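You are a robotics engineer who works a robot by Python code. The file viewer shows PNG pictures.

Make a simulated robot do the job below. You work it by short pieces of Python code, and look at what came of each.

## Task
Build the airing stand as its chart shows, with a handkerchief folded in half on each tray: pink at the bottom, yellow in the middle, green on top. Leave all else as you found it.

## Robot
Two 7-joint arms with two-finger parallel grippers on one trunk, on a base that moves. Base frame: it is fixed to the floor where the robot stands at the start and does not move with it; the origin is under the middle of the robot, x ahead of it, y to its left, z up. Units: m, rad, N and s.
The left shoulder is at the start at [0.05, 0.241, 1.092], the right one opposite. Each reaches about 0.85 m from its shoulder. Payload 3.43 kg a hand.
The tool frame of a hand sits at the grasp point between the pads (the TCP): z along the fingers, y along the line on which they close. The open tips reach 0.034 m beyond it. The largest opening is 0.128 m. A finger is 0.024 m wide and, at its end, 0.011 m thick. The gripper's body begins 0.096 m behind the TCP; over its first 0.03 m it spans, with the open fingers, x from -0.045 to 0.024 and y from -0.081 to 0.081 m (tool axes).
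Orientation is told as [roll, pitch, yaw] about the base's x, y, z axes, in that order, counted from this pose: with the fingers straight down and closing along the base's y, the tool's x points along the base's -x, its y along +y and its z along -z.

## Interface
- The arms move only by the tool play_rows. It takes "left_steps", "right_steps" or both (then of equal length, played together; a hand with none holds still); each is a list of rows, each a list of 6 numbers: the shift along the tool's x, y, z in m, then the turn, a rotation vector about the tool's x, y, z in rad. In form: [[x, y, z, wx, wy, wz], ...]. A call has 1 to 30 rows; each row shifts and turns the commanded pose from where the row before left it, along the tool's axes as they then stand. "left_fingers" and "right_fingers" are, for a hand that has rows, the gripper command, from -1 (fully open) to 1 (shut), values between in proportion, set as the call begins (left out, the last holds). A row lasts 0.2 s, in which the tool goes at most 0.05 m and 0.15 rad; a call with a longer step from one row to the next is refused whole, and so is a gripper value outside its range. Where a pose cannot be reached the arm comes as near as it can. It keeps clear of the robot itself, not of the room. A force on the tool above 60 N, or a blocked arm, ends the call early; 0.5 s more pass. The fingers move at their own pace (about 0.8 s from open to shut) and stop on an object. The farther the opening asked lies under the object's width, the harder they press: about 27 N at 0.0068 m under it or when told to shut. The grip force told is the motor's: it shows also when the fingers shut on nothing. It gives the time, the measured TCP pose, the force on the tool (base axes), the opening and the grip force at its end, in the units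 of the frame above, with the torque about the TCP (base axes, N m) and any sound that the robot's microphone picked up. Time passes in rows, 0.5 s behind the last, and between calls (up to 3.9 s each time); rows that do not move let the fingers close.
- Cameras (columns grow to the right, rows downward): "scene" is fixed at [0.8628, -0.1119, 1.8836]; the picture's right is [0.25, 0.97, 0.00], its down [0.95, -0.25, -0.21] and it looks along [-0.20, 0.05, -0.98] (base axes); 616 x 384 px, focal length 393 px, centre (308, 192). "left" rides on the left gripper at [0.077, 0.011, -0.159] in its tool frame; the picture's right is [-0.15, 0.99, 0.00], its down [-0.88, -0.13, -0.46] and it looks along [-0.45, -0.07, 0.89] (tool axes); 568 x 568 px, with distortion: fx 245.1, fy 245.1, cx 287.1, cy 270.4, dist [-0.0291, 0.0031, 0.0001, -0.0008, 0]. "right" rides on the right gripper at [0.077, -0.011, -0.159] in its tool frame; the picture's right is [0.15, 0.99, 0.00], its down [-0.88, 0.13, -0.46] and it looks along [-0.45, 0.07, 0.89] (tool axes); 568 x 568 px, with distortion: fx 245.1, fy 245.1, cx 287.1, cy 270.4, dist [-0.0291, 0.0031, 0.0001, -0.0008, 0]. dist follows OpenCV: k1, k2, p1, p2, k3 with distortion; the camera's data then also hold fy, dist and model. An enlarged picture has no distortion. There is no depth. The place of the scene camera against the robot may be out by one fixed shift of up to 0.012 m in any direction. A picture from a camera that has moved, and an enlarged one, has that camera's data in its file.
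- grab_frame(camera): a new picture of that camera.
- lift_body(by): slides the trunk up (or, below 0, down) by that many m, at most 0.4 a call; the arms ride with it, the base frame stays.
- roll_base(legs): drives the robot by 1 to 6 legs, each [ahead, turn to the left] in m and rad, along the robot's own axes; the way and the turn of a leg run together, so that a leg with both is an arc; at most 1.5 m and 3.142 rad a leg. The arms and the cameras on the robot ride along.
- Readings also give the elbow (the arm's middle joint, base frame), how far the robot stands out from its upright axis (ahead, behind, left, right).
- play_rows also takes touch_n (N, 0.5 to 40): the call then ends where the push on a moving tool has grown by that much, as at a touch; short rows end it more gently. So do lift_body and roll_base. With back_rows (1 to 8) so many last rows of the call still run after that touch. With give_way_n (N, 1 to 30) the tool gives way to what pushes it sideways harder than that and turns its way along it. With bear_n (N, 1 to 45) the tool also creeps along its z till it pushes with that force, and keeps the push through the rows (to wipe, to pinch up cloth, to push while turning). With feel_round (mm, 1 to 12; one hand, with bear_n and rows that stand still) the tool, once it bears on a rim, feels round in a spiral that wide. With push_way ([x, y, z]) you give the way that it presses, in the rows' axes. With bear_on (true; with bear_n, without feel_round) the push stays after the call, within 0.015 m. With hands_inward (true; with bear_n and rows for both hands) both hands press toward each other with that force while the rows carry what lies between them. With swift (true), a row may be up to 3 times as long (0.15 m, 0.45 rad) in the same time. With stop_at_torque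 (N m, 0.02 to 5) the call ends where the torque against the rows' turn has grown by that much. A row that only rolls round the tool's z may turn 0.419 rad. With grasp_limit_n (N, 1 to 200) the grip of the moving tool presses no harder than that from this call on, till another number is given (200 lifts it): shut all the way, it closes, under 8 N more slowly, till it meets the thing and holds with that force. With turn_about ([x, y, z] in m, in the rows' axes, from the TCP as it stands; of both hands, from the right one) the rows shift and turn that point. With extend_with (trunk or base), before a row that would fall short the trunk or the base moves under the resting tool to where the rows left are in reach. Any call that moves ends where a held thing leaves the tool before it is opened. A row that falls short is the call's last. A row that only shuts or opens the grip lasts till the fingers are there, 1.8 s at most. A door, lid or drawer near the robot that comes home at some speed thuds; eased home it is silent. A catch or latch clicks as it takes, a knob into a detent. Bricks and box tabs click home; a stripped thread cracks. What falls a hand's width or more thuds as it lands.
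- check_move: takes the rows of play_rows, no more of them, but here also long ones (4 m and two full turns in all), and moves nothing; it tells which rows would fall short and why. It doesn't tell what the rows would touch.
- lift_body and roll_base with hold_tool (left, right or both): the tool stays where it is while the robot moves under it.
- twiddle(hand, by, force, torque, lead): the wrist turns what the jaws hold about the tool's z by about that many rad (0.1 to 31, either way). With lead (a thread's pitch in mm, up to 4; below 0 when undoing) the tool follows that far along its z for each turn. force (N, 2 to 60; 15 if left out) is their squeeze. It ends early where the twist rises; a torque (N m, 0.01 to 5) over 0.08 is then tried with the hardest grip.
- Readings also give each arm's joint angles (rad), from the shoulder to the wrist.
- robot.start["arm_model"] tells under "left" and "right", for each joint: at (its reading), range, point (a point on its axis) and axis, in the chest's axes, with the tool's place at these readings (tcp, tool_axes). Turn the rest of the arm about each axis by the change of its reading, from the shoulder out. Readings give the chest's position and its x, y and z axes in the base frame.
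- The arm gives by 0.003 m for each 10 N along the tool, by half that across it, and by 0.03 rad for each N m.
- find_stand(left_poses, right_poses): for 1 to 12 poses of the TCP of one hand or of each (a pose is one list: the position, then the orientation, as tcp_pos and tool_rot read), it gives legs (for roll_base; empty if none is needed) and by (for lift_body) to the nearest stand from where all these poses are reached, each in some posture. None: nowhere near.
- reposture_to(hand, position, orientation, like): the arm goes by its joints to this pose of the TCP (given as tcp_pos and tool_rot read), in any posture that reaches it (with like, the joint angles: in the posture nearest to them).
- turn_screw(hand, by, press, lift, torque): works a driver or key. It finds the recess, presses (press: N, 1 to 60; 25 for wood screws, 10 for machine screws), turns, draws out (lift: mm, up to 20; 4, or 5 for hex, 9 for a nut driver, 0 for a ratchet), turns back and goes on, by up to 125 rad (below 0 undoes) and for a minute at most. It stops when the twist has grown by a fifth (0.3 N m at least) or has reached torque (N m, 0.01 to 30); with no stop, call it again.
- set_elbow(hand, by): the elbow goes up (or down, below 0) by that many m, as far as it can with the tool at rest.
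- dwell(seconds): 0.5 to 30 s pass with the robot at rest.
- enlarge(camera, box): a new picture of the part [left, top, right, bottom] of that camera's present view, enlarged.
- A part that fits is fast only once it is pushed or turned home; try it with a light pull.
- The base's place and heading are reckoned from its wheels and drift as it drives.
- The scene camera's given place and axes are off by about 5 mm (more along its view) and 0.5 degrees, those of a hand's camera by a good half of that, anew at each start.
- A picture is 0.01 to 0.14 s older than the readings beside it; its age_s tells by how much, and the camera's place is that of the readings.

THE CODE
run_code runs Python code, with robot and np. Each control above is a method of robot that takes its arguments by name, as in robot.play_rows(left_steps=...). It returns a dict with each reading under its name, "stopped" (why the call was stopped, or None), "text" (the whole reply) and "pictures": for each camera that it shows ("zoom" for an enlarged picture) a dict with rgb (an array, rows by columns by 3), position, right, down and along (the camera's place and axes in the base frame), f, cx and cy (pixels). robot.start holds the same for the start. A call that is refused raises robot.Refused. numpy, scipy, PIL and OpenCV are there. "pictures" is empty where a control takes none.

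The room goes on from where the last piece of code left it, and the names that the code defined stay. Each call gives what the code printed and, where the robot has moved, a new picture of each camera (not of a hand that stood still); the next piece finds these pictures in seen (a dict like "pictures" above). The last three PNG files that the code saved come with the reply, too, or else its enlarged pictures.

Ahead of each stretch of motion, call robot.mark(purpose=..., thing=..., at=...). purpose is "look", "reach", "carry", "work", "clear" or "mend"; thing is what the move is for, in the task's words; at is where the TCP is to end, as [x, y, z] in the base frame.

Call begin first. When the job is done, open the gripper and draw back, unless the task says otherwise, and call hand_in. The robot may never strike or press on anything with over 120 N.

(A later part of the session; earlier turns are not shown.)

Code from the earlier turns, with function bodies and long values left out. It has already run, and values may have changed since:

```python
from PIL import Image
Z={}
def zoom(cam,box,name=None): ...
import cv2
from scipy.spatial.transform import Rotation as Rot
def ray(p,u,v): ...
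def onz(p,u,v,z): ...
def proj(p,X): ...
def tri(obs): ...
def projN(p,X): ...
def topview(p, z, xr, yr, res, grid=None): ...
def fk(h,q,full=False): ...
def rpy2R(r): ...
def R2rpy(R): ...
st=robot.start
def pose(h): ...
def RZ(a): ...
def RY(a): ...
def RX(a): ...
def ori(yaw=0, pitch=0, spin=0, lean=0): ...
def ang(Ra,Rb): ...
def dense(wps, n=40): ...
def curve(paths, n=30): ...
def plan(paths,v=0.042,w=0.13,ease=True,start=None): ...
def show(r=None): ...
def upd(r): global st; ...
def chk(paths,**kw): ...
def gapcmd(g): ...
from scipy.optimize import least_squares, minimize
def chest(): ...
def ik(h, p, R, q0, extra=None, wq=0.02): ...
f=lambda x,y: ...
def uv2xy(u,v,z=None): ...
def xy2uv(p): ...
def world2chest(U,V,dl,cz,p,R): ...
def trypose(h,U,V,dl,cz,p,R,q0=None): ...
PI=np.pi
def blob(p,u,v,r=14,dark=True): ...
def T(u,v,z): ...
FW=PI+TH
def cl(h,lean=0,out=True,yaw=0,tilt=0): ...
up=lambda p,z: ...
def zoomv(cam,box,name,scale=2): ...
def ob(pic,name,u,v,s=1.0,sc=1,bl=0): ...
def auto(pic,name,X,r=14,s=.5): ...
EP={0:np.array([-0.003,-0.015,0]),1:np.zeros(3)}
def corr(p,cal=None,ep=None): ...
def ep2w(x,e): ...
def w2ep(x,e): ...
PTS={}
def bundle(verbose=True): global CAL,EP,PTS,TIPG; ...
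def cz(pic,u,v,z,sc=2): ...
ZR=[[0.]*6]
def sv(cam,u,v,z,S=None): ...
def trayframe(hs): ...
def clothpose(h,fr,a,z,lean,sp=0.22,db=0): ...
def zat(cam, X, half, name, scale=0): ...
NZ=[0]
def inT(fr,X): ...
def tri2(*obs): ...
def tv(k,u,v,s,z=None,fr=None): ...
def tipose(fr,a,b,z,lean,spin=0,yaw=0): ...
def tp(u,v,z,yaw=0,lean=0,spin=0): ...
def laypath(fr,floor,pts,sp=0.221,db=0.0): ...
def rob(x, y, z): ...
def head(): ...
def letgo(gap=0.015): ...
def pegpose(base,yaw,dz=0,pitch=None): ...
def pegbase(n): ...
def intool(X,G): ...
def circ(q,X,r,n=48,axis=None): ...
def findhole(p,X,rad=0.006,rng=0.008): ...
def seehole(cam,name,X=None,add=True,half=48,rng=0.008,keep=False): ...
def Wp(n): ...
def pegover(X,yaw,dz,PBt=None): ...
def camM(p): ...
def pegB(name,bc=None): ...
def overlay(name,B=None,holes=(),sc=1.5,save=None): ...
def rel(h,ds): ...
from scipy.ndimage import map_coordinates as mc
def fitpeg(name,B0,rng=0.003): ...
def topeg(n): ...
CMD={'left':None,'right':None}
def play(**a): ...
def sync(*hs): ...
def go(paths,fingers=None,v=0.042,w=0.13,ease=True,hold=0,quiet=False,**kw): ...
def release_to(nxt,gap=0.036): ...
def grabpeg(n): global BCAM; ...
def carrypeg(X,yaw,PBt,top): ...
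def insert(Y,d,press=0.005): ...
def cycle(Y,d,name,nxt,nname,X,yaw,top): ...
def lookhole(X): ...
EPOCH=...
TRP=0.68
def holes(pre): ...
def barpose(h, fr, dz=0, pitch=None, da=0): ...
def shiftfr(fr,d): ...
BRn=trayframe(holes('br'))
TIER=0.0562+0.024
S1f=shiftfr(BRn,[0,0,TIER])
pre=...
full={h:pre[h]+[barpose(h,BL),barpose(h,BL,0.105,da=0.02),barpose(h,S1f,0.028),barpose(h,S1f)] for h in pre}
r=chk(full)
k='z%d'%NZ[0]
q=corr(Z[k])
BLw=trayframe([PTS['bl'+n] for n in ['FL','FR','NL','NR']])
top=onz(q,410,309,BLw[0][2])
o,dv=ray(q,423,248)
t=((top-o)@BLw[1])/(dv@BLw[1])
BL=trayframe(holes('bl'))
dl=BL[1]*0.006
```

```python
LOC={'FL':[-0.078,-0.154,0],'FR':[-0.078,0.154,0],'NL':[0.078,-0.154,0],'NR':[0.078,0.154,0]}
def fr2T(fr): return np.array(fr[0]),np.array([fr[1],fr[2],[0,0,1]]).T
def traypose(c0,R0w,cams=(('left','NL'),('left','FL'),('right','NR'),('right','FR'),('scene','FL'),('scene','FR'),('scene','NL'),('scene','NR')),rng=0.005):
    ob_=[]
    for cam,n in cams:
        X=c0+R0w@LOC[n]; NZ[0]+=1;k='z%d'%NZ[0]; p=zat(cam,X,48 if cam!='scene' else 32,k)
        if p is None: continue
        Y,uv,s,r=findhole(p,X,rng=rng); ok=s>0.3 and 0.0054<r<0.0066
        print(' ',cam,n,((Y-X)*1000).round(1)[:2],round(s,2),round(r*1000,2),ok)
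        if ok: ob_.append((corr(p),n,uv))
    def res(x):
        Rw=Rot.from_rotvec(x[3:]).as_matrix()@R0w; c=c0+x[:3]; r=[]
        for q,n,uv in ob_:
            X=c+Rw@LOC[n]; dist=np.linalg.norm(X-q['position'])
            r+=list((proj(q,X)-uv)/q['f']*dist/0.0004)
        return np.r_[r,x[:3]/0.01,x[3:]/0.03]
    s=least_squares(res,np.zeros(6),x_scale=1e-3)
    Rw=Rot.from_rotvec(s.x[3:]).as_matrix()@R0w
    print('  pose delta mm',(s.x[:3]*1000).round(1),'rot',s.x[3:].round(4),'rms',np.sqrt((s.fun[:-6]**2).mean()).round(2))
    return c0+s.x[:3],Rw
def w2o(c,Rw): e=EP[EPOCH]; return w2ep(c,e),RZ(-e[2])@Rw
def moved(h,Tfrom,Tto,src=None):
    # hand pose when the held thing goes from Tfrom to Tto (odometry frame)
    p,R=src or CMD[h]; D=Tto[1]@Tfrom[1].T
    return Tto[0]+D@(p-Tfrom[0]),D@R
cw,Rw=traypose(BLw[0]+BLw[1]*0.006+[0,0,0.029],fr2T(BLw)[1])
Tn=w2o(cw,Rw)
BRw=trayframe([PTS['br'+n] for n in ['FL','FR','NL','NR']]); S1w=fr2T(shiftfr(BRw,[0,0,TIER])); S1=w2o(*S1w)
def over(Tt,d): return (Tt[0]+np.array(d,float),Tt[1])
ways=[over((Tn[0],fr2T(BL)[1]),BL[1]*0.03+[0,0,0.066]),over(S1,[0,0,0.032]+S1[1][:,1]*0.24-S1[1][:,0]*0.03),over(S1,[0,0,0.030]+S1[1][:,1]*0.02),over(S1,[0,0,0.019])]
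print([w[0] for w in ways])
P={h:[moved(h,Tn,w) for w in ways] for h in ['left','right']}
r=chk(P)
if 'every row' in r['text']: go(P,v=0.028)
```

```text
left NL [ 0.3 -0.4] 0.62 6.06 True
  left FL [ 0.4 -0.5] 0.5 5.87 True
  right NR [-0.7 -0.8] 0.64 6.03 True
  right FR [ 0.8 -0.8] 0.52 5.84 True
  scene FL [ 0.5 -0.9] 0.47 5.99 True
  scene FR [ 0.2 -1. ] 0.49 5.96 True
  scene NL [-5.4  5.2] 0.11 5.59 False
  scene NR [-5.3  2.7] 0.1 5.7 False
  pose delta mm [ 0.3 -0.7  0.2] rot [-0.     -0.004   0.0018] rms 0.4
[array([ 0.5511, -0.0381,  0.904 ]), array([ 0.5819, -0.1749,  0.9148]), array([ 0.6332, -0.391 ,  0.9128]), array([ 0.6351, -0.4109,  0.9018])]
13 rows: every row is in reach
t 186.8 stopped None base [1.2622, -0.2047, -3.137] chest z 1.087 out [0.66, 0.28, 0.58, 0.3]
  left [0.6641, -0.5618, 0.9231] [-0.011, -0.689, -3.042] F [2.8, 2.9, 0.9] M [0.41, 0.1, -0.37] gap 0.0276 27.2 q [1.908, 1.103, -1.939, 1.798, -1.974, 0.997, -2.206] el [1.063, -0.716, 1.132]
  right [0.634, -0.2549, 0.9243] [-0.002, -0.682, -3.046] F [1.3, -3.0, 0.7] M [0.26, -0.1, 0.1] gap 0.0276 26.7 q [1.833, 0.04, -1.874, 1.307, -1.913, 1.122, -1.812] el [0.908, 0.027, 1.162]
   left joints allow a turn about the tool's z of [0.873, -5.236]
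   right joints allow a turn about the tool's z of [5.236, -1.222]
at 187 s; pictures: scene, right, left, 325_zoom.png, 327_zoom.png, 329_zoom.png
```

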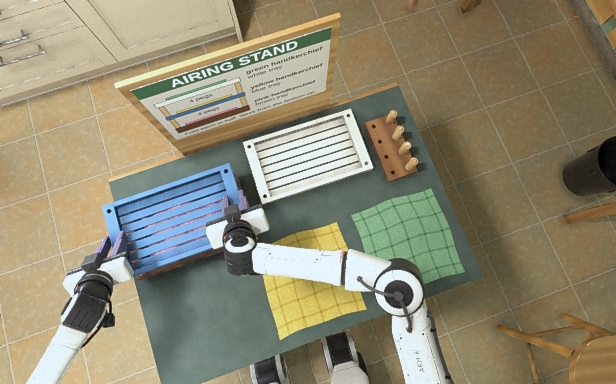

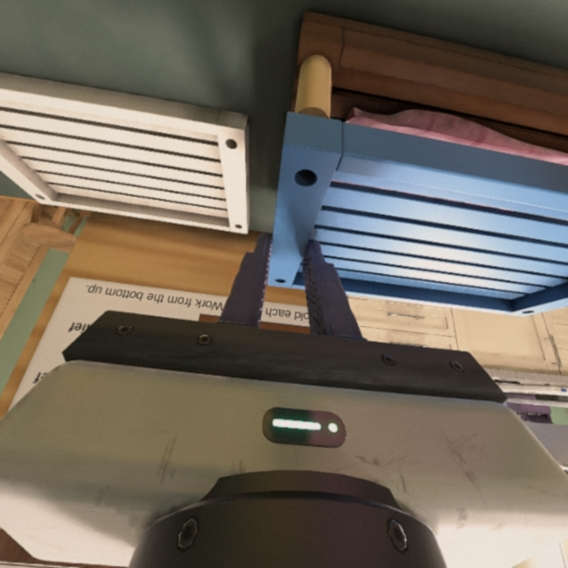

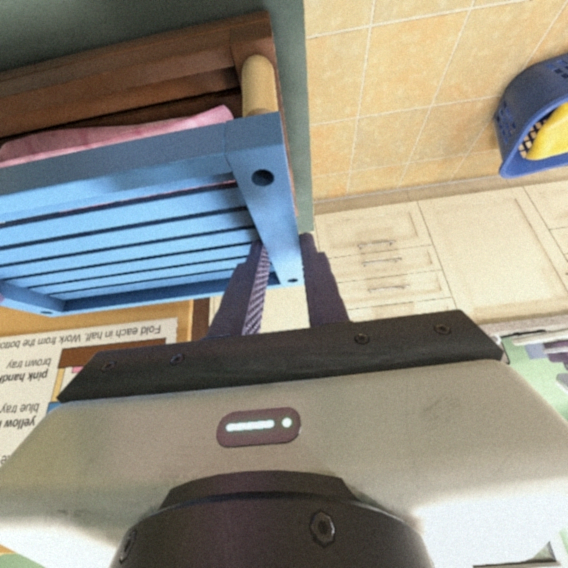

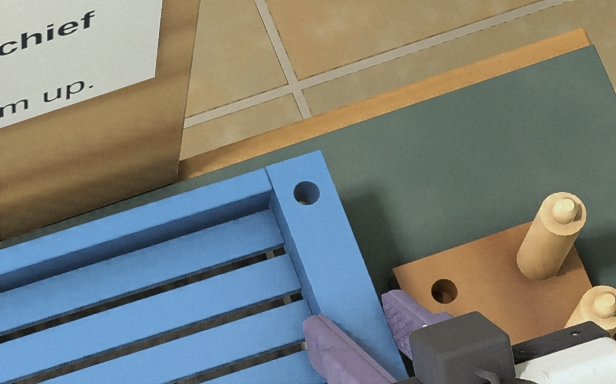

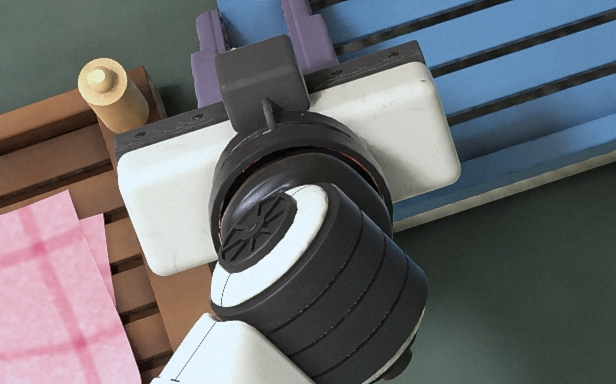

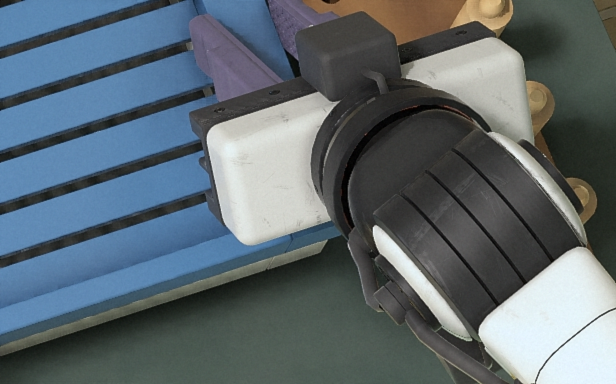

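```python
cw,Rw=traypose(S1w[0]+[0,0,0.019],S1w[1])
def pegcheck(cam,X,name):
    # fit the foot of a standing peg
    p=zat(cam,X+[0,0,0.015],48,name); q=corr(p); g=cv2.GaussianBlur(p['rgb'].astype(np.float32),(0,0),1.0)
    f=(X-q['position'])*[1,1,0]; f/=np.linalg.norm(f); l=np.cross([0,0,1],f)
    def val(P_):
        u,v=projN(q,P_); return np.stack([mc(g[...,c],[v-.5,u-.5],order=1,mode='nearest') for c in range(3)],1)
    t=np.linspace(-1.2,1.2,24); dirs=np.outer(np.cos(t),-f)+np.outer(np.sin(t),l); zz=np.outer(np.linspace(0.004,0.03,12),[0,0,1])
    def sc(d):
        B=X+f*d[0]+l*d[1]
        s=np.sqrt(np.linalg.norm(val(B+dirs*0.0107)-val(B+dirs*0.0113),axis=1)).sum()
        for sg in (-1,1): s+=np.sqrt(np.linalg.norm(val(B+zz+sg*l*0.0107)-val(B+zz+sg*l*0.0113),axis=1)).sum()
        return s
    best=max((sc([x,y]),x,y) for x in np.arange(-0.004,0.0041,0.0002) for y in np.arange(-0.003,0.0031,0.0002))
    B=X+f*best[1]+l*best[2]; overlay(name,B,sc=1.2); print(cam,'peg off mm',((B-X)*1000).round(1)); return B
bL=pegcheck('left',PTS['brNL'],'pL'); bR=pegcheck('right',PTS['brNR'],'pR')
for n in LOC: print(n,((cw+Rw@(np.array(LOC[n])+[0,0,-0.024]))-PTS['br'+n]-[0,0,0.0562])*1000)
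```

```text
left NL [1.  1.5] 0.66 6.06 True
  left FL [1.3 1.5] 0.52 5.83 True
  right NR [-1.2  1.2] 0.67 6.13 True
  right FR [-2.3  1. ] 0.54 5.92 True
  scene FL [0.4 1.2] 0.63 5.89 True
  scene FR [-0.3  1.1] 0.56 5.97 True
  scene NL [-4.9  4.8] 0.02 5.66 False
  scene NR [-4.1 -1.7] 0.18 6.22 False
  pose delta mm [0.1 1.4 0.3] rot [0.0041 0.0012 0.0016] rms 0.29
left peg off mm [0.2 0.4 0. ]
right peg off mm [-0.1  0.4  0. ]
FL [ 0.3003  1.4377 18.671 ]
FR [-0.0887  1.1895 20.0261]
NL [ 0.381   1.723  18.3939]
NR [-0.2003  1.4839 19.9798]
at 187 s; pictures: pL.png, pR.png
```

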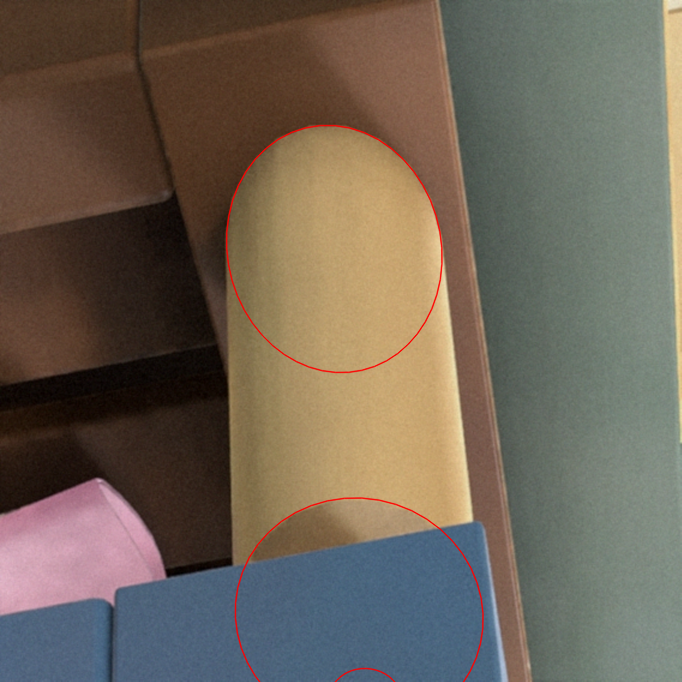

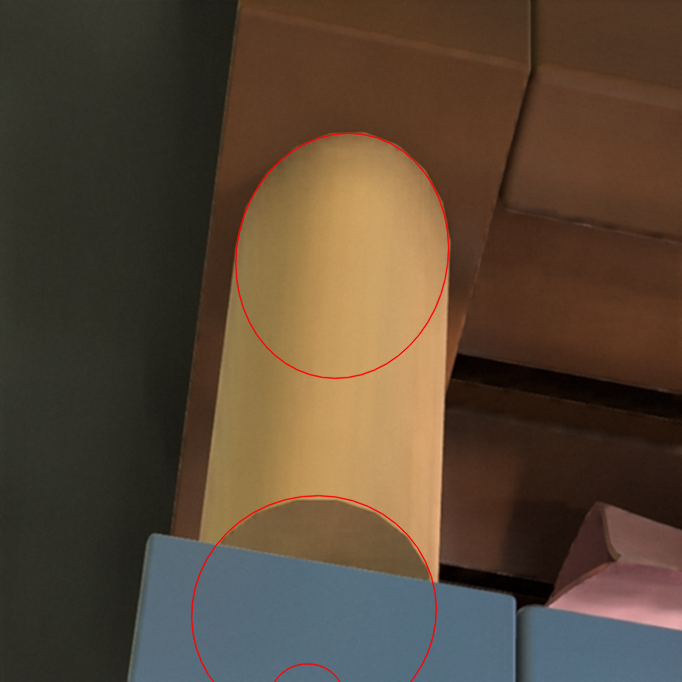

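```python
def seat(cw,Rw,Sw,corrxy,name):
    Tn=w2o(cw,Rw); St=w2o(Sw[0]+corrxy,Sw[1])
    robot.mark(purpose='work',thing=name+' onto its four pegs',at=list(moved('right',Tn,St)[0]))
    P={h:[moved(h,Tn,over(St,[0,0,0.0125])),moved(h,Tn,over(St,[0,0,0.006])),moved(h,Tn,over(St,[0,0,-0.004]))] for h in ['left','right']}
    go(P,v=0.004,ease=False,touch_n=10)
    c2,R2=traypose(Sw[0],Sw[1],cams=(('left','NL'),('left','FL'),('right','NR'),('right','FR'),('scene','FL'),('scene','FR')))
    for n in LOC: print(n,((c2+R2@LOC[n])-(Sw[0]+Sw[1]@LOC[n]))*1000)
    return c2,R2
c2,R2=seat(cw,Rw,S1w,np.array([0,0.0004,0]),'blue tray')
zat('left',PTS['brNL']+[0,0,0.045],48,'pL',1.2);zat('right',PTS['brNR']+[0,0,0.045],48,'pR',1.2);zoomv('scene',[95,150,265,290],'cS',2);
```

```text
end off by left [1.3 0.4 3.6] mm
  end off by right [0.8 0.7 4.4] mm
t 188.6 stopped None base [1.2622, -0.2047, -3.137] chest z 1.087 out [0.66, 0.28, 0.58, 0.3]
  left [0.6641, -0.5628, 0.9045] [-0.002, -0.686, -3.046] F [1.8, 1.5, 5.1] M [0.49, -0.4, -0.46] gap 0.0276 26.7 q [1.89, 1.093, -1.981, 1.792, -2.007, 0.958, -2.175] el [1.06, -0.714, 1.129]
  right [0.6345, -0.2559, 0.9046] [0.003, -0.688, -3.049] F [1.5, -2.2, 7.7] M [0.42, -0.09, -0.02] gap 0.0276 27.0 q [1.799, 0.033, -1.895, 1.309, -1.951, 1.096, -1.778] el [0.905, 0.026, 1.151]
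   left joints allow a turn about the tool's z of [0.873, -5.236]
   right joints allow a turn about the tool's z of [5.236, -1.222]
  left NL [0.9 0.1] 0.65 6.08 True
  left FL [0.7 0.2] 0.53 5.88 True
  right NR [-0.3  0.2] 0.66 6.12 True
  right FR [-0.5  0.3] 0.54 5.86 True
  scene FL [0.5 0.1] 0.56 5.93 True
  scene FR [0.3 0.2] 0.51 5.98 True
  pose delta mm [0.4 0.2 0.1] rot [0.0017 0.0006 0.0006] rms 0.36
FL [ 0.5205  0.1904 -0.0921]
FR [0.3451 0.1723 0.4461]
NL [ 0.5115  0.2794 -0.1596]
NR [0.3361 0.2613 0.3786]
at 189 s; pictures: scene, right, left, pL.png, pR.png, cS.png
```

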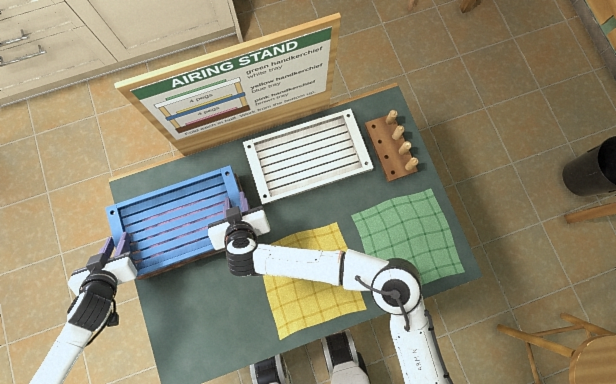

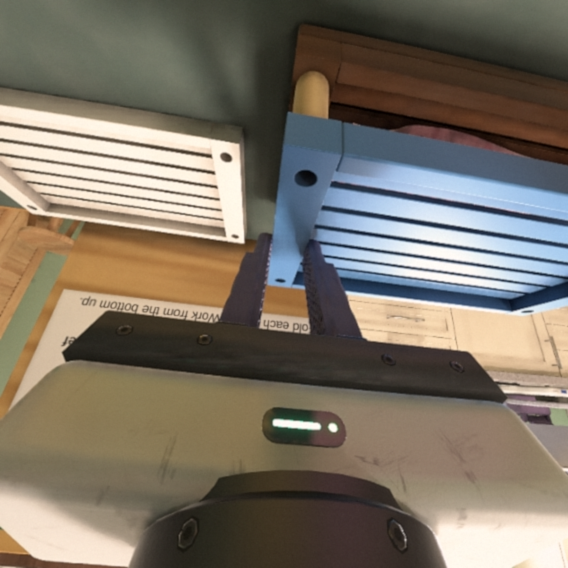

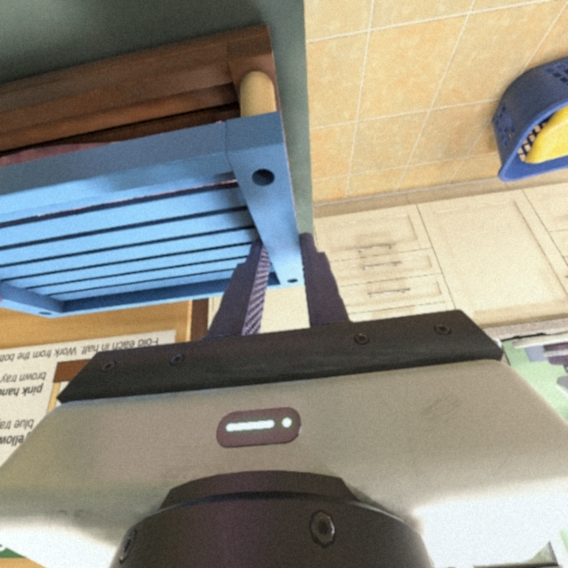

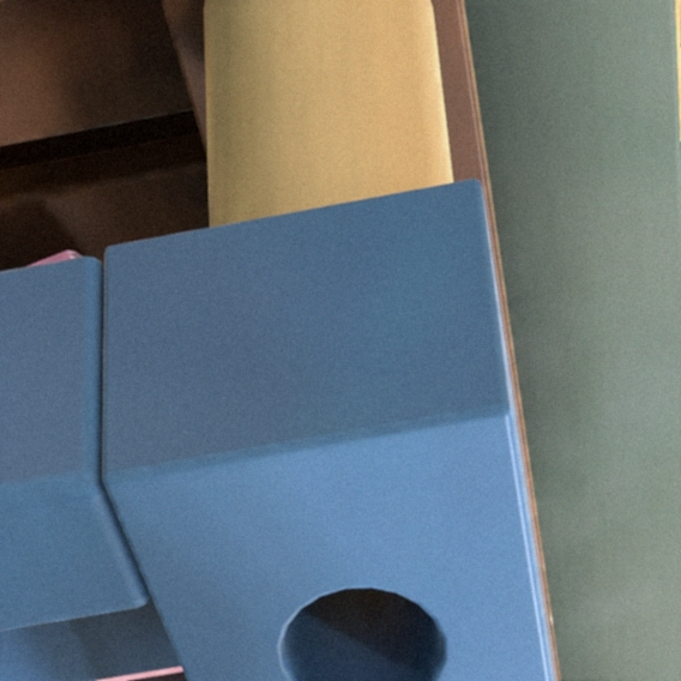

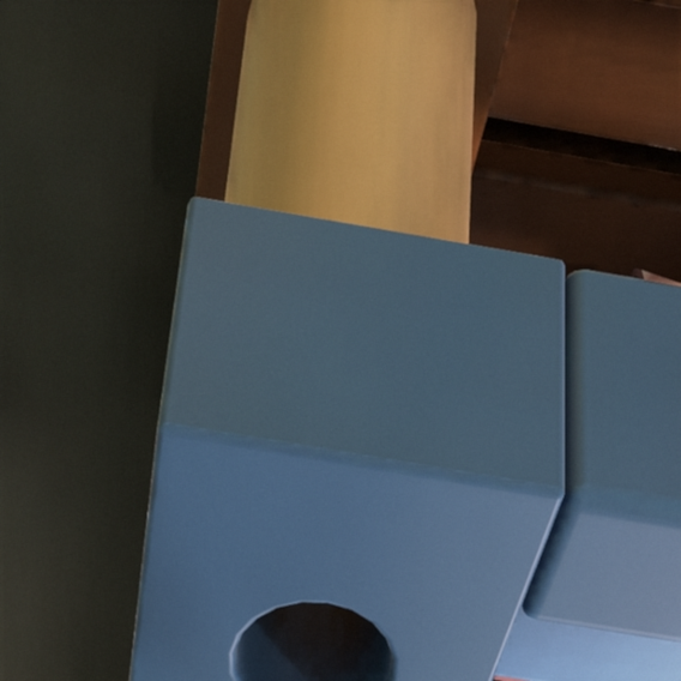

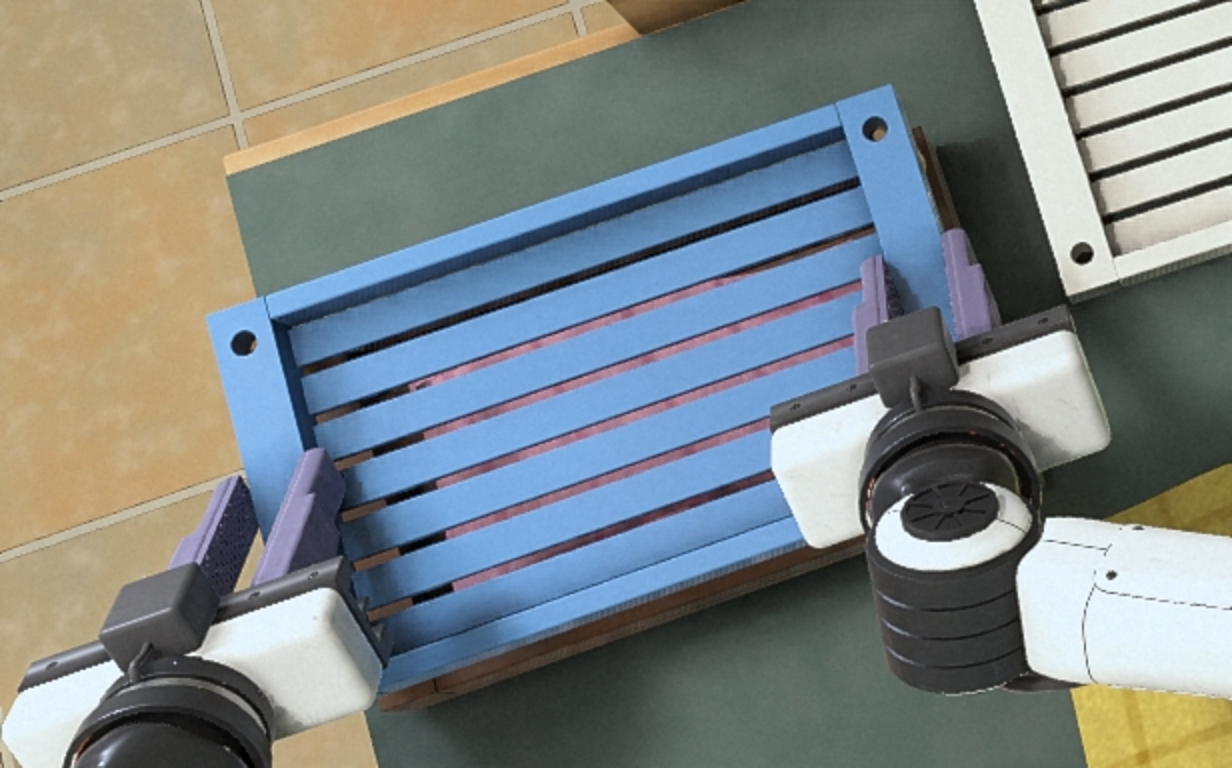

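```python
S1w=(c2,R2)
def untray(name):
    robot.mark(purpose='clear',thing=name,at=list(pose('right')[0]+[0.02,0,0.05]))
    play(left_steps=rel('left',[[0,0,0.004]])+ZR,right_steps=rel('right',[[0,0,0.004]])+ZR,left_fingers=gapcmd(0.042),right_fingers=gapcmd(0.042))
def wo(u,v,z): return w2ep(T(u,v,z),EP[EPOCH])
def tp(u,v,z,yaw=0,lean=0,spin=0):
    R=ori(FW+yaw-EP[EPOCH][2],lean,spin=spin); return wo(u,v,z)-R[:,2]*0.034,R
cs=[xy2uv(onz(corr(Z['yel']),*uv,0.76)) for uv in [(0,0)]]
Image.fromarray(Z['yel']['rgb']).resize((1232,768),Image.BICUBIC).save('yel.png')
pl,Rl=pose('left');pr,Rr=pose('right'); A=S1w[1][:,0]
P={'left':[(pl+A*0.012+[0,0,0.035],Rl),(pl+A*0.09+[0,0.06,0.05],ori(FW,0.45,-0.55)),tp(0.8465,-0.304,0.85,0,0,-PI/2)],
   'right':[(pr+A*0.012+[0,0,0.035],Rr),(pr+A*0.09+[0,0.06,0.05],ori(FW,0.45,0.55)),tp(0.8465,-0.076,0.85,0,0,PI/2)]}
r=chk(P)
if 'every row' in r['text']:
    untray('blue tray')
    robot.mark(purpose='reach',thing='yellow handkerchief',at=list(P['right'][-1][0]-[0,0,0.09]))
    go(P,v=0.036)
    zoomv('right',[150,40,450,340],'y1R',1.8);zoomv('left',[130,40,430,340],'y1L',1.8)
```

```text
16 rows: every row is in reach
  end off by right [0.2 1.6 0. ] mm
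t 193.2 stopped None base [1.2622, -0.2047, -3.137] chest z 1.0865 out [0.48, 0.28, 0.38, 0.53]
  left [0.8675, -0.2336, 0.8834] [-0.002, 0.002, -1.485] F [0.4, -1.2, 0.0] M [0.31, -0.2, -0.13] gap 0.0415 0.0 q [1.874, 0.311, -1.798, 1.822, -1.321, 1.377, -0.037] el [0.923, -0.525, 1.172]
  right [0.8496, -0.0054, 0.884] [-0.003, 0.002, 1.651] F [-0.3, -0.9, 1.2] M [0.16, -0.04, 0.08] gap 0.0415 0.0 q [1.888, 0.848, -1.841, 1.997, -1.389, 1.459, -0.536] el [0.998, 0.254, 1.15]
   left joints allow a turn about the tool's z of [2.967, -3.665]
   right joints allow a turn about the tool's z of [3.491, -2.443]
at 193 s; pictures: scene, right, left, yel.png, y1R.png, y1L.png
```

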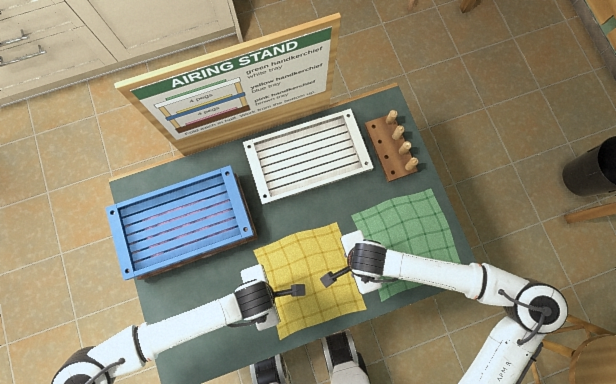

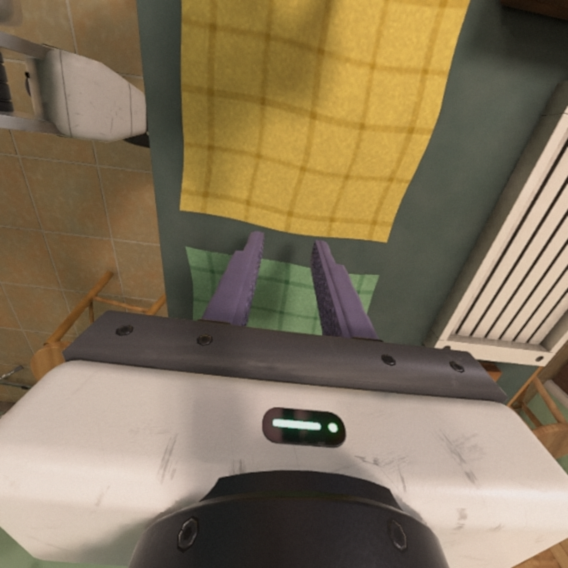

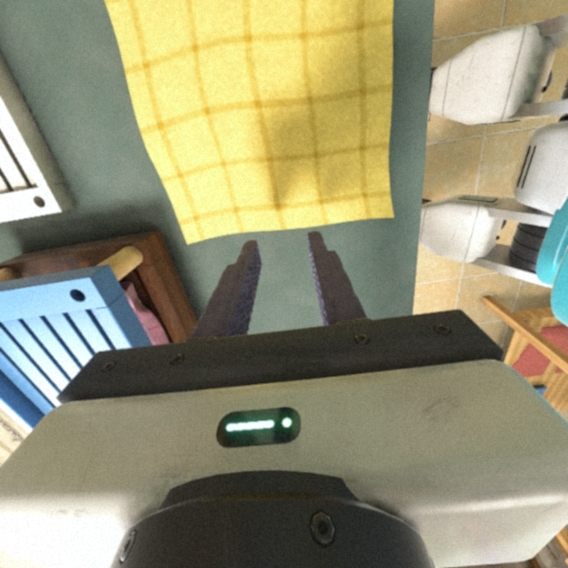

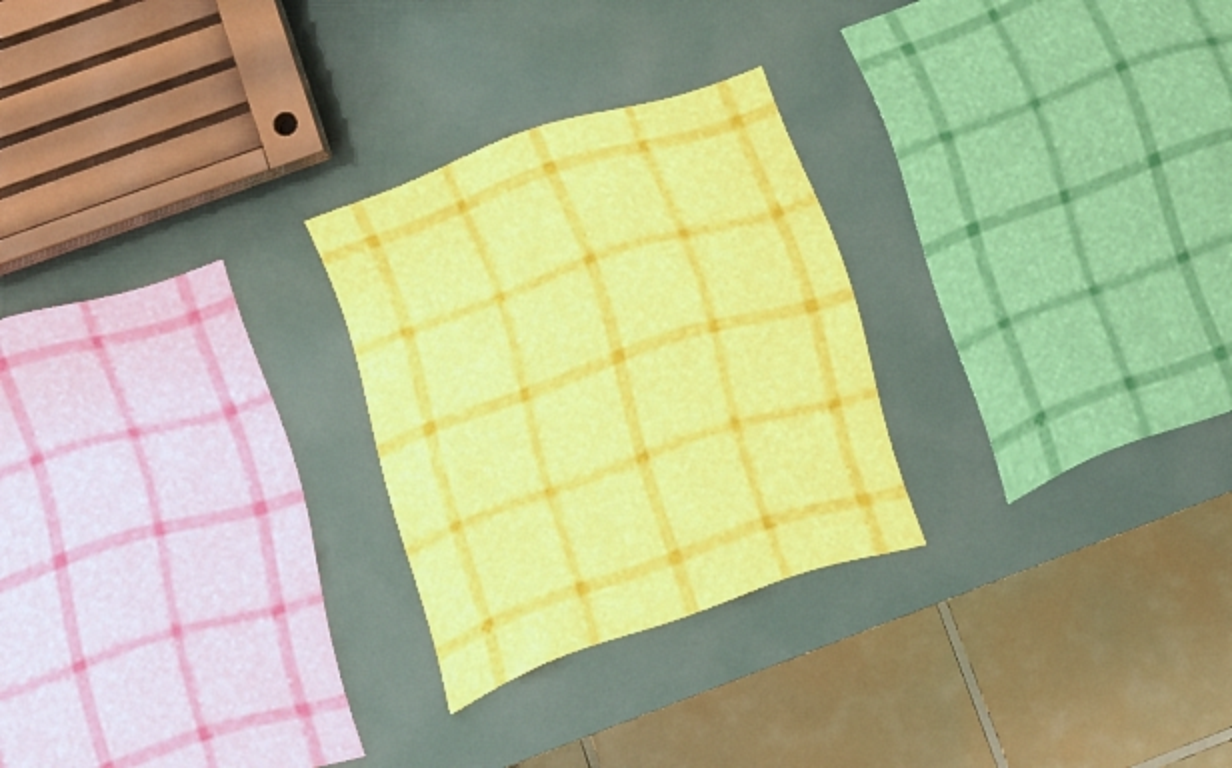

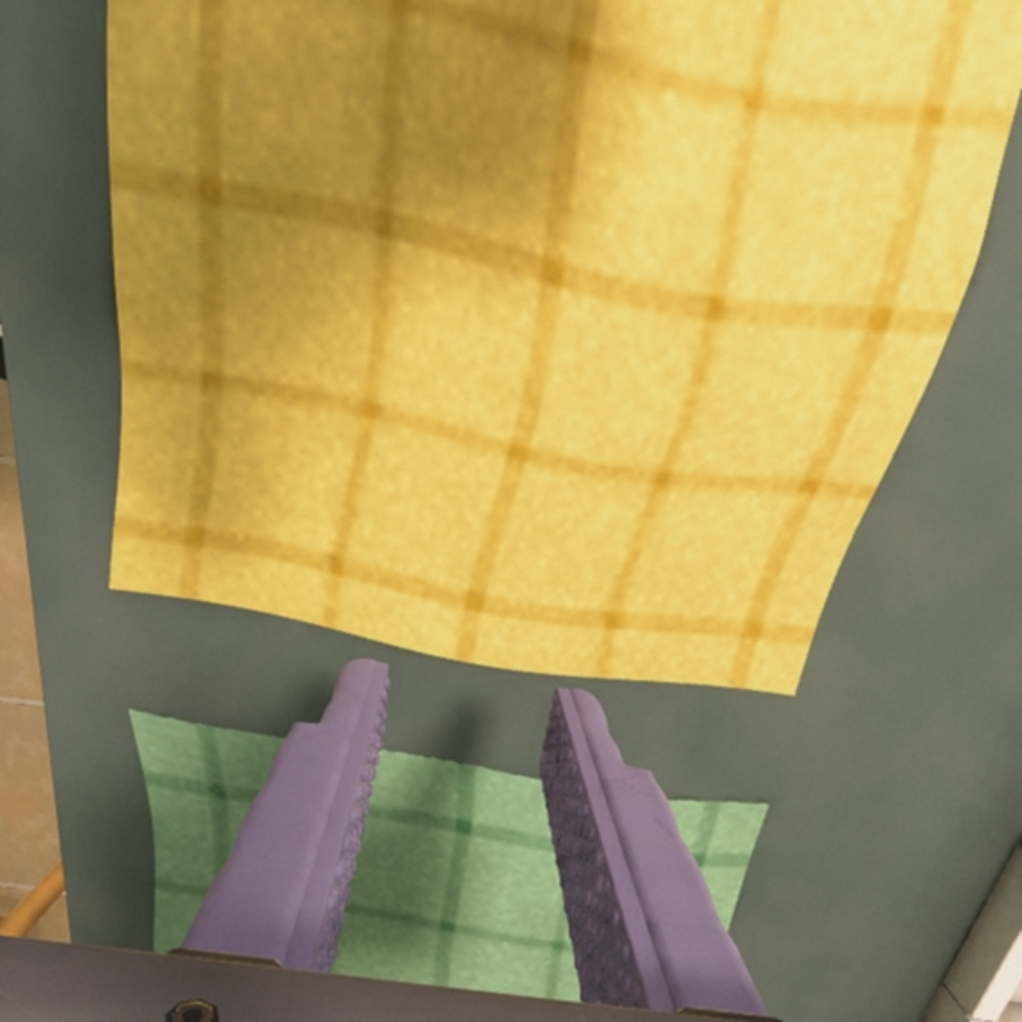

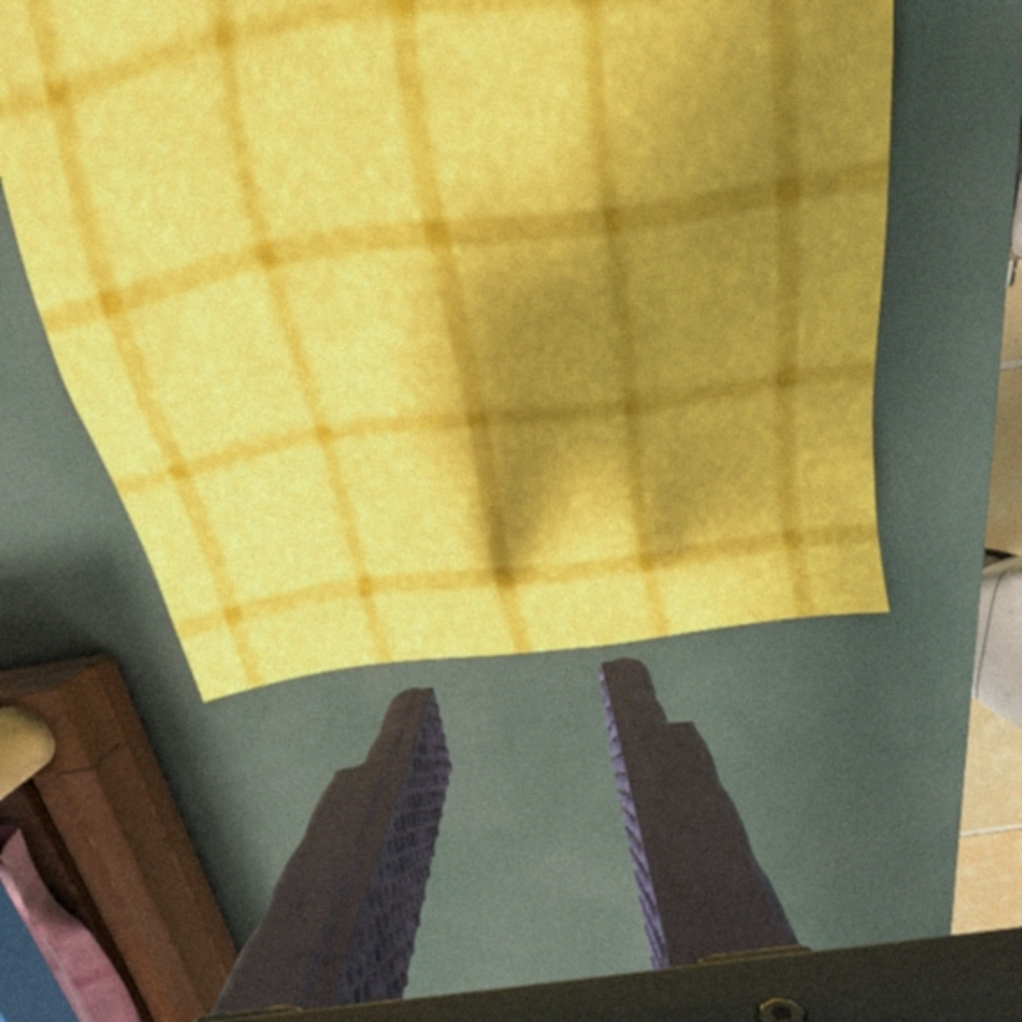

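```python
ZC=0.7615
def cz(pic,u,v,z=ZC,sc=1.8): return xy2uv(onz(corr(Z[pic]),u/sc,v/sc,z))
FLc,NLc,EL,XL=cz('y1L',205,702),cz('y1L',889,611),cz('y1L',521,652),cz('y1L',503,577)
FRc,NRc,ER,XR=cz('y1R',795,695),cz('y1R',109,588),cz('y1R',465,660),cz('y1R',474,600)
print(FLc,NLc,EL,XL);print(FRc,NRc,ER,XR)
print('centre by both',cz('y1L',436,233),cz('y1R',552,271))
for uv in [(305,221),(451,714),(762,66),(926,545)]: print(cz('yel',*uv,sc=2))
```

```text
[ 0.7223 -0.3164  0.7615] [ 0.9748 -0.3182  0.7615] [ 0.843  -0.3143  0.7615] [ 0.8409 -0.2866  0.7615]
[ 0.7213 -0.0666  0.7615] [ 0.9741 -0.0684  0.7615] [ 0.8458 -0.0613  0.7615] [ 0.8459 -0.0837  0.7615]
centre by both [ 0.8376 -0.1852  0.7615] [ 0.8382 -0.185   0.7615]
[ 0.7212 -0.3153  0.7615]
[ 0.9739 -0.317   0.7615]
[ 0.7201 -0.0656  0.7615]
[ 0.9732 -0.0678  0.7615]
at 193 s; pictures: none, as the robot has not moved
```

```python
def pinch(uL,vL,uR,vR,name,yaw=0.0):
    sync()
    robot.mark(purpose='reach',thing=name,at=list(tp(uR,vR,0.761,yaw,0,PI/2)[0]))
    go({'left':[tp(uL,vL,0.7635,yaw,0,-PI/2)],'right':[tp(uR,vR,0.7635,yaw,0,PI/2)]},v=0.028,quiet=True)
    robot.mark(purpose='work',thing='pinch the '+name+' on its middle line',at=list(pose('right')[0]))
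    play(left_steps=ZR*4,right_steps=ZR*4,bear_n=7); print(st['left_tcp_pos'],st['left_contact_force'],st['right_tcp_pos'],st['right_contact_force'])
    zoomv('left',[190,150,390,350],'cL0',0);zoomv('right',[190,150,390,350],'cR0',0)
    play(left_steps=ZR*5,right_steps=ZR*5,left_fingers=1,right_fingers=1,bear_n=7); show()
    zoomv('left',[140,80,440,380],'cL',1.8);zoomv('right',[140,80,440,380],'cR',1.8)
pinch(0.848,-0.3062,0.848,-0.0762,'yellow handkerchief')
```

```text
[0.8686, -0.2372, 0.7953] [0.3, -0.2, 6.6] [0.8514, -0.0071, 0.7952] [0.5, -0.7, 6.7]
t 201.8 stopped None base [1.2622, -0.2047, -3.137] chest z 1.0868 out [0.48, 0.28, 0.37, 0.52]
  left [0.8687, -0.2365, 0.7953] [-0.002, 0.0, -1.497] F [0.3, -0.3, 4.5] M [0.05, -0.06, -0.03] gap 0.0 21.0 q [1.735, 0.283, -1.929, 1.819, -1.491, 1.232, -0.01] el [0.912, -0.517, 1.129]
  right [0.8512, -0.0074, 0.7952] [0.004, 0.002, 1.653] F [0.6, -1.5, 8.5] M [0.36, -0.19, 0.12] gap 0.0024 4.0 q [1.707, 0.831, -1.922, 1.997, -1.593, 1.3, -0.494] el [0.986, 0.251, 1.11]
   left_mean force [0.62, -0.74, 7.03]
   right_mean force [0.08, -1.52, 6.89]
   left joints allow a turn about the tool's z of [2.967, -2.967]
   right joints allow a turn about the tool's z of [3.491, -2.443]
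at 202 s; pictures: scene, right, left, cL.png, cR.png
```

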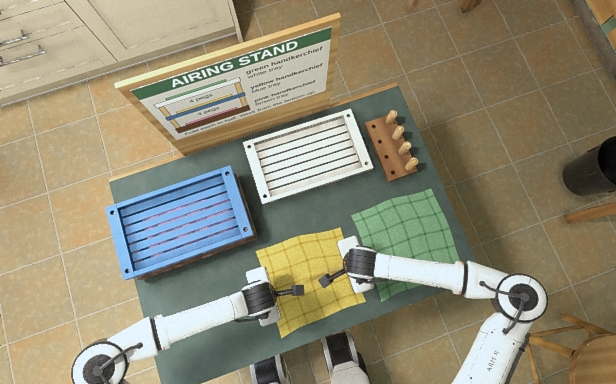

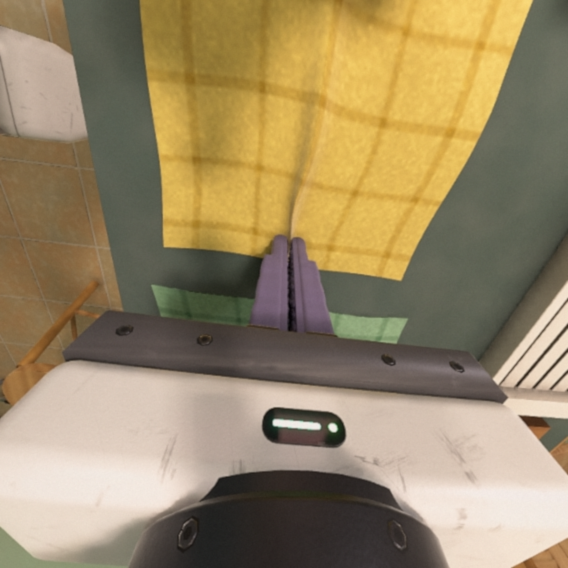

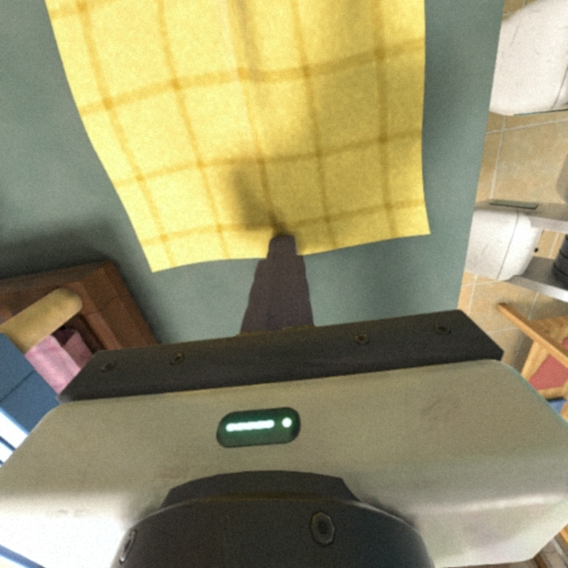

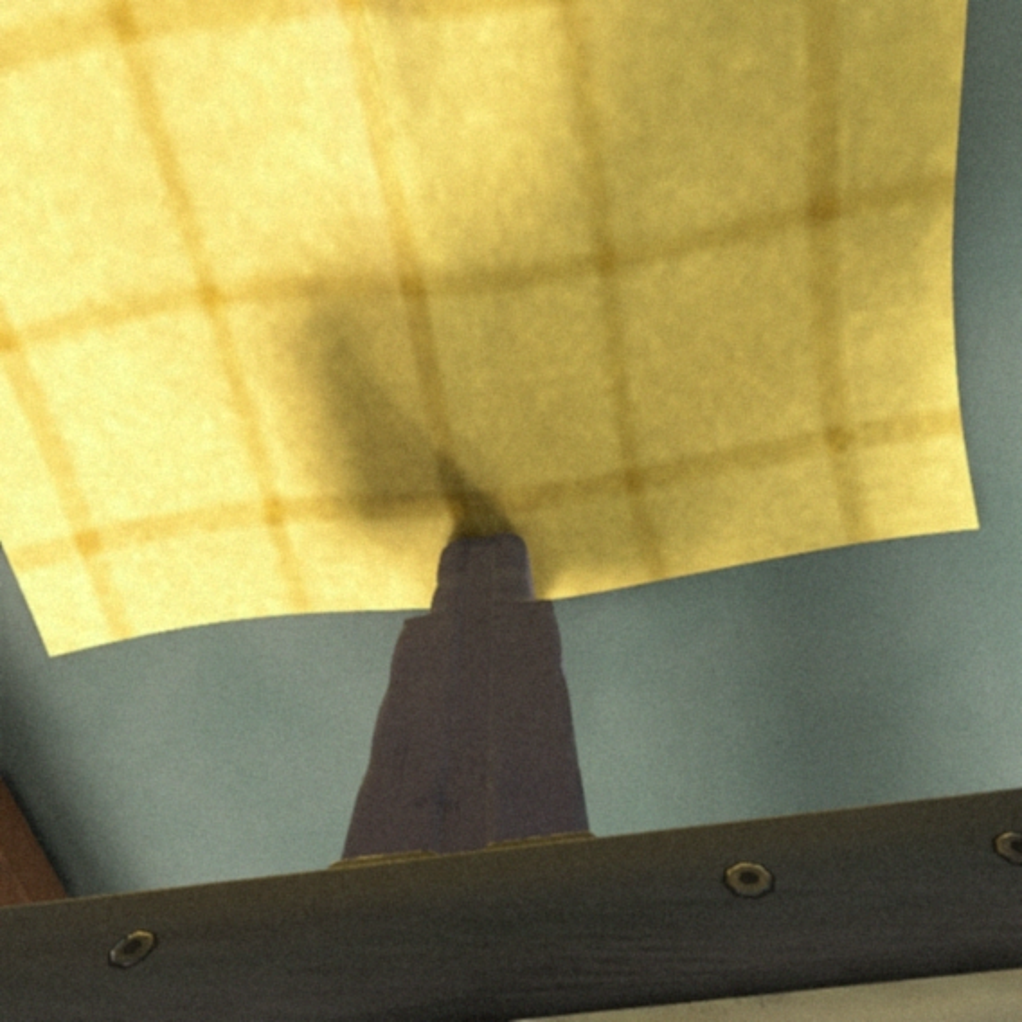

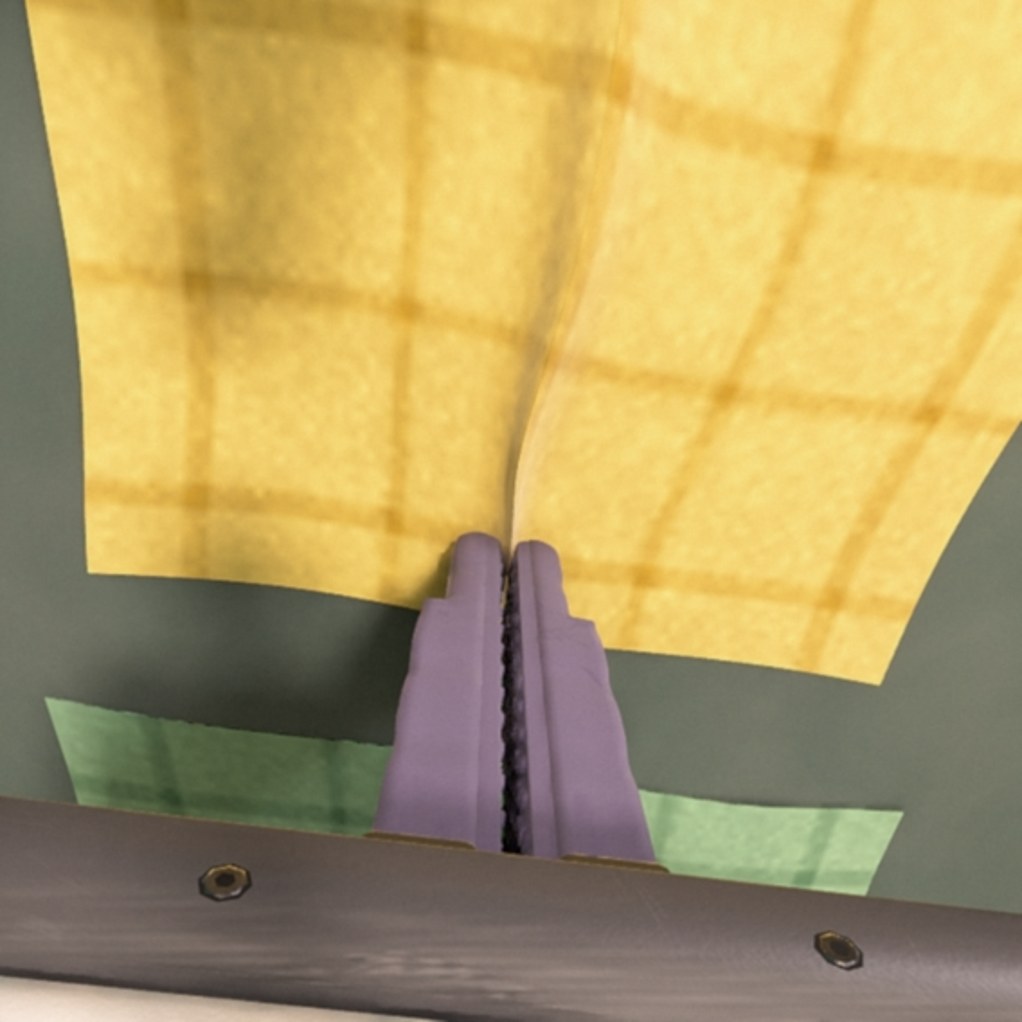

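```python
print(cz('cR',881,685),cz('cR',88,572),cz('cL',50,657),cz('cL',979,529))
robot.mark(purpose='mend',thing='yellow handkerchief: pinch the left end again',at=list(pose('left')[0]))
play(right_steps=[[0,0,-0.002,0,0,0]]+ZR*2,right_fingers=1); print(st['right_finger_gap'],st['right_finger_force'])
if st['right_finger_force']>15:
    go({'left':[tp(0.848,-0.304,0.783,0,0,-PI/2)],'right':[tp(0.848,-0.0762,0.779,0,0,PI/2)]},{'left':gapcmd(0.042)},v=0.015,hold=1)
    zoomv('left',[140,80,440,380],'cL',1.8);zoomv('right',[140,0,440,300],'cR',1.8)
```

```text
[ 0.7389 -0.0612  0.7615] [ 0.9543 -0.0626  0.7615] [ 0.7255 -0.3111  0.7615] [ 0.9718 -0.313   0.7615]
0.0024 3.8
at 203 s; pictures: scene
```

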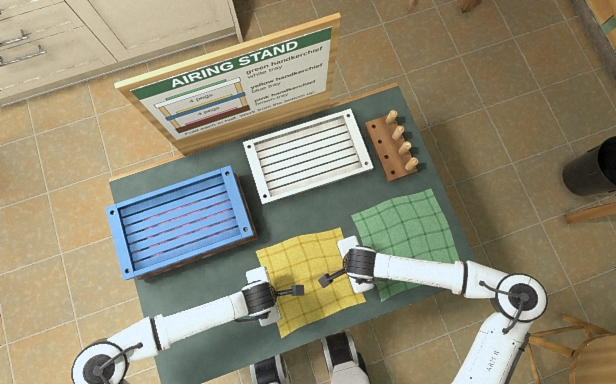

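```python
print(st['right_contact_force'],st['right_tcp_pos'])
play(right_steps=[[0,0,-0.002,0,0,0]]+ZR*3,right_fingers=1); print(st['right_finger_gap'],st['right_finger_force'],st['right_contact_force'],st['right_tcp_pos'])
zoomv('right',[230,170,350,290],'cR',1.5);
```

```text
[0.0, -0.4, 4.1] [0.8511, -0.0075, 0.7952]
0.0024 3.7 [0.2, -1.7, 2.3] [0.8515, -0.0068, 0.7965]
at 203 s; pictures: scene, cR.png
```

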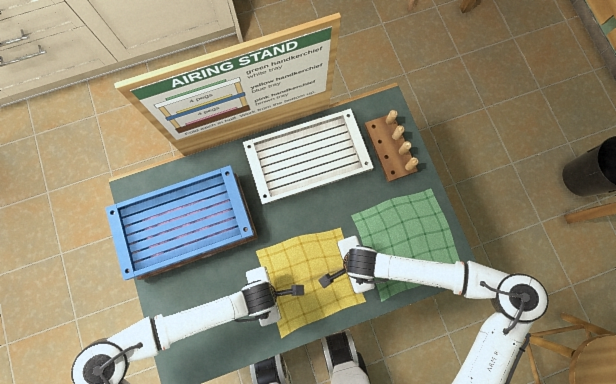

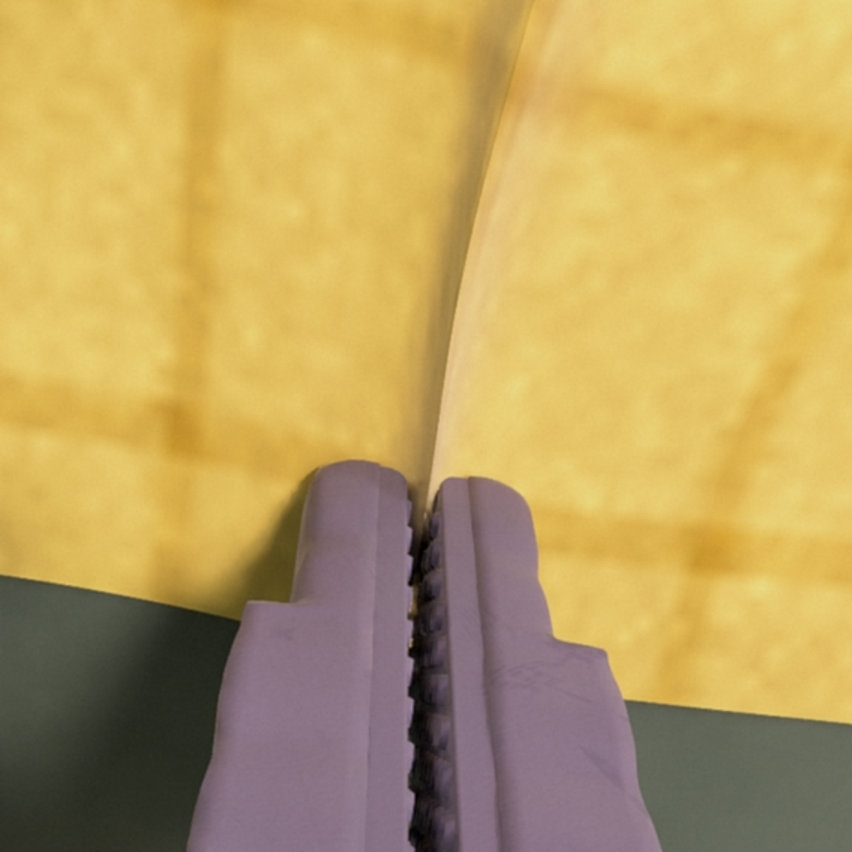

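```python
play(right_steps=ZR*3,right_fingers=1,grasp_limit_n=25); print(st['right_finger_gap'],st['right_finger_force'],st['right_contact_force'],st['right_tcp_pos'])
```

```text
0.0024 3.4 [0.2, -1.8, 2.3] [0.8514, -0.0068, 0.7965]
at 204 s; pictures: scene
```

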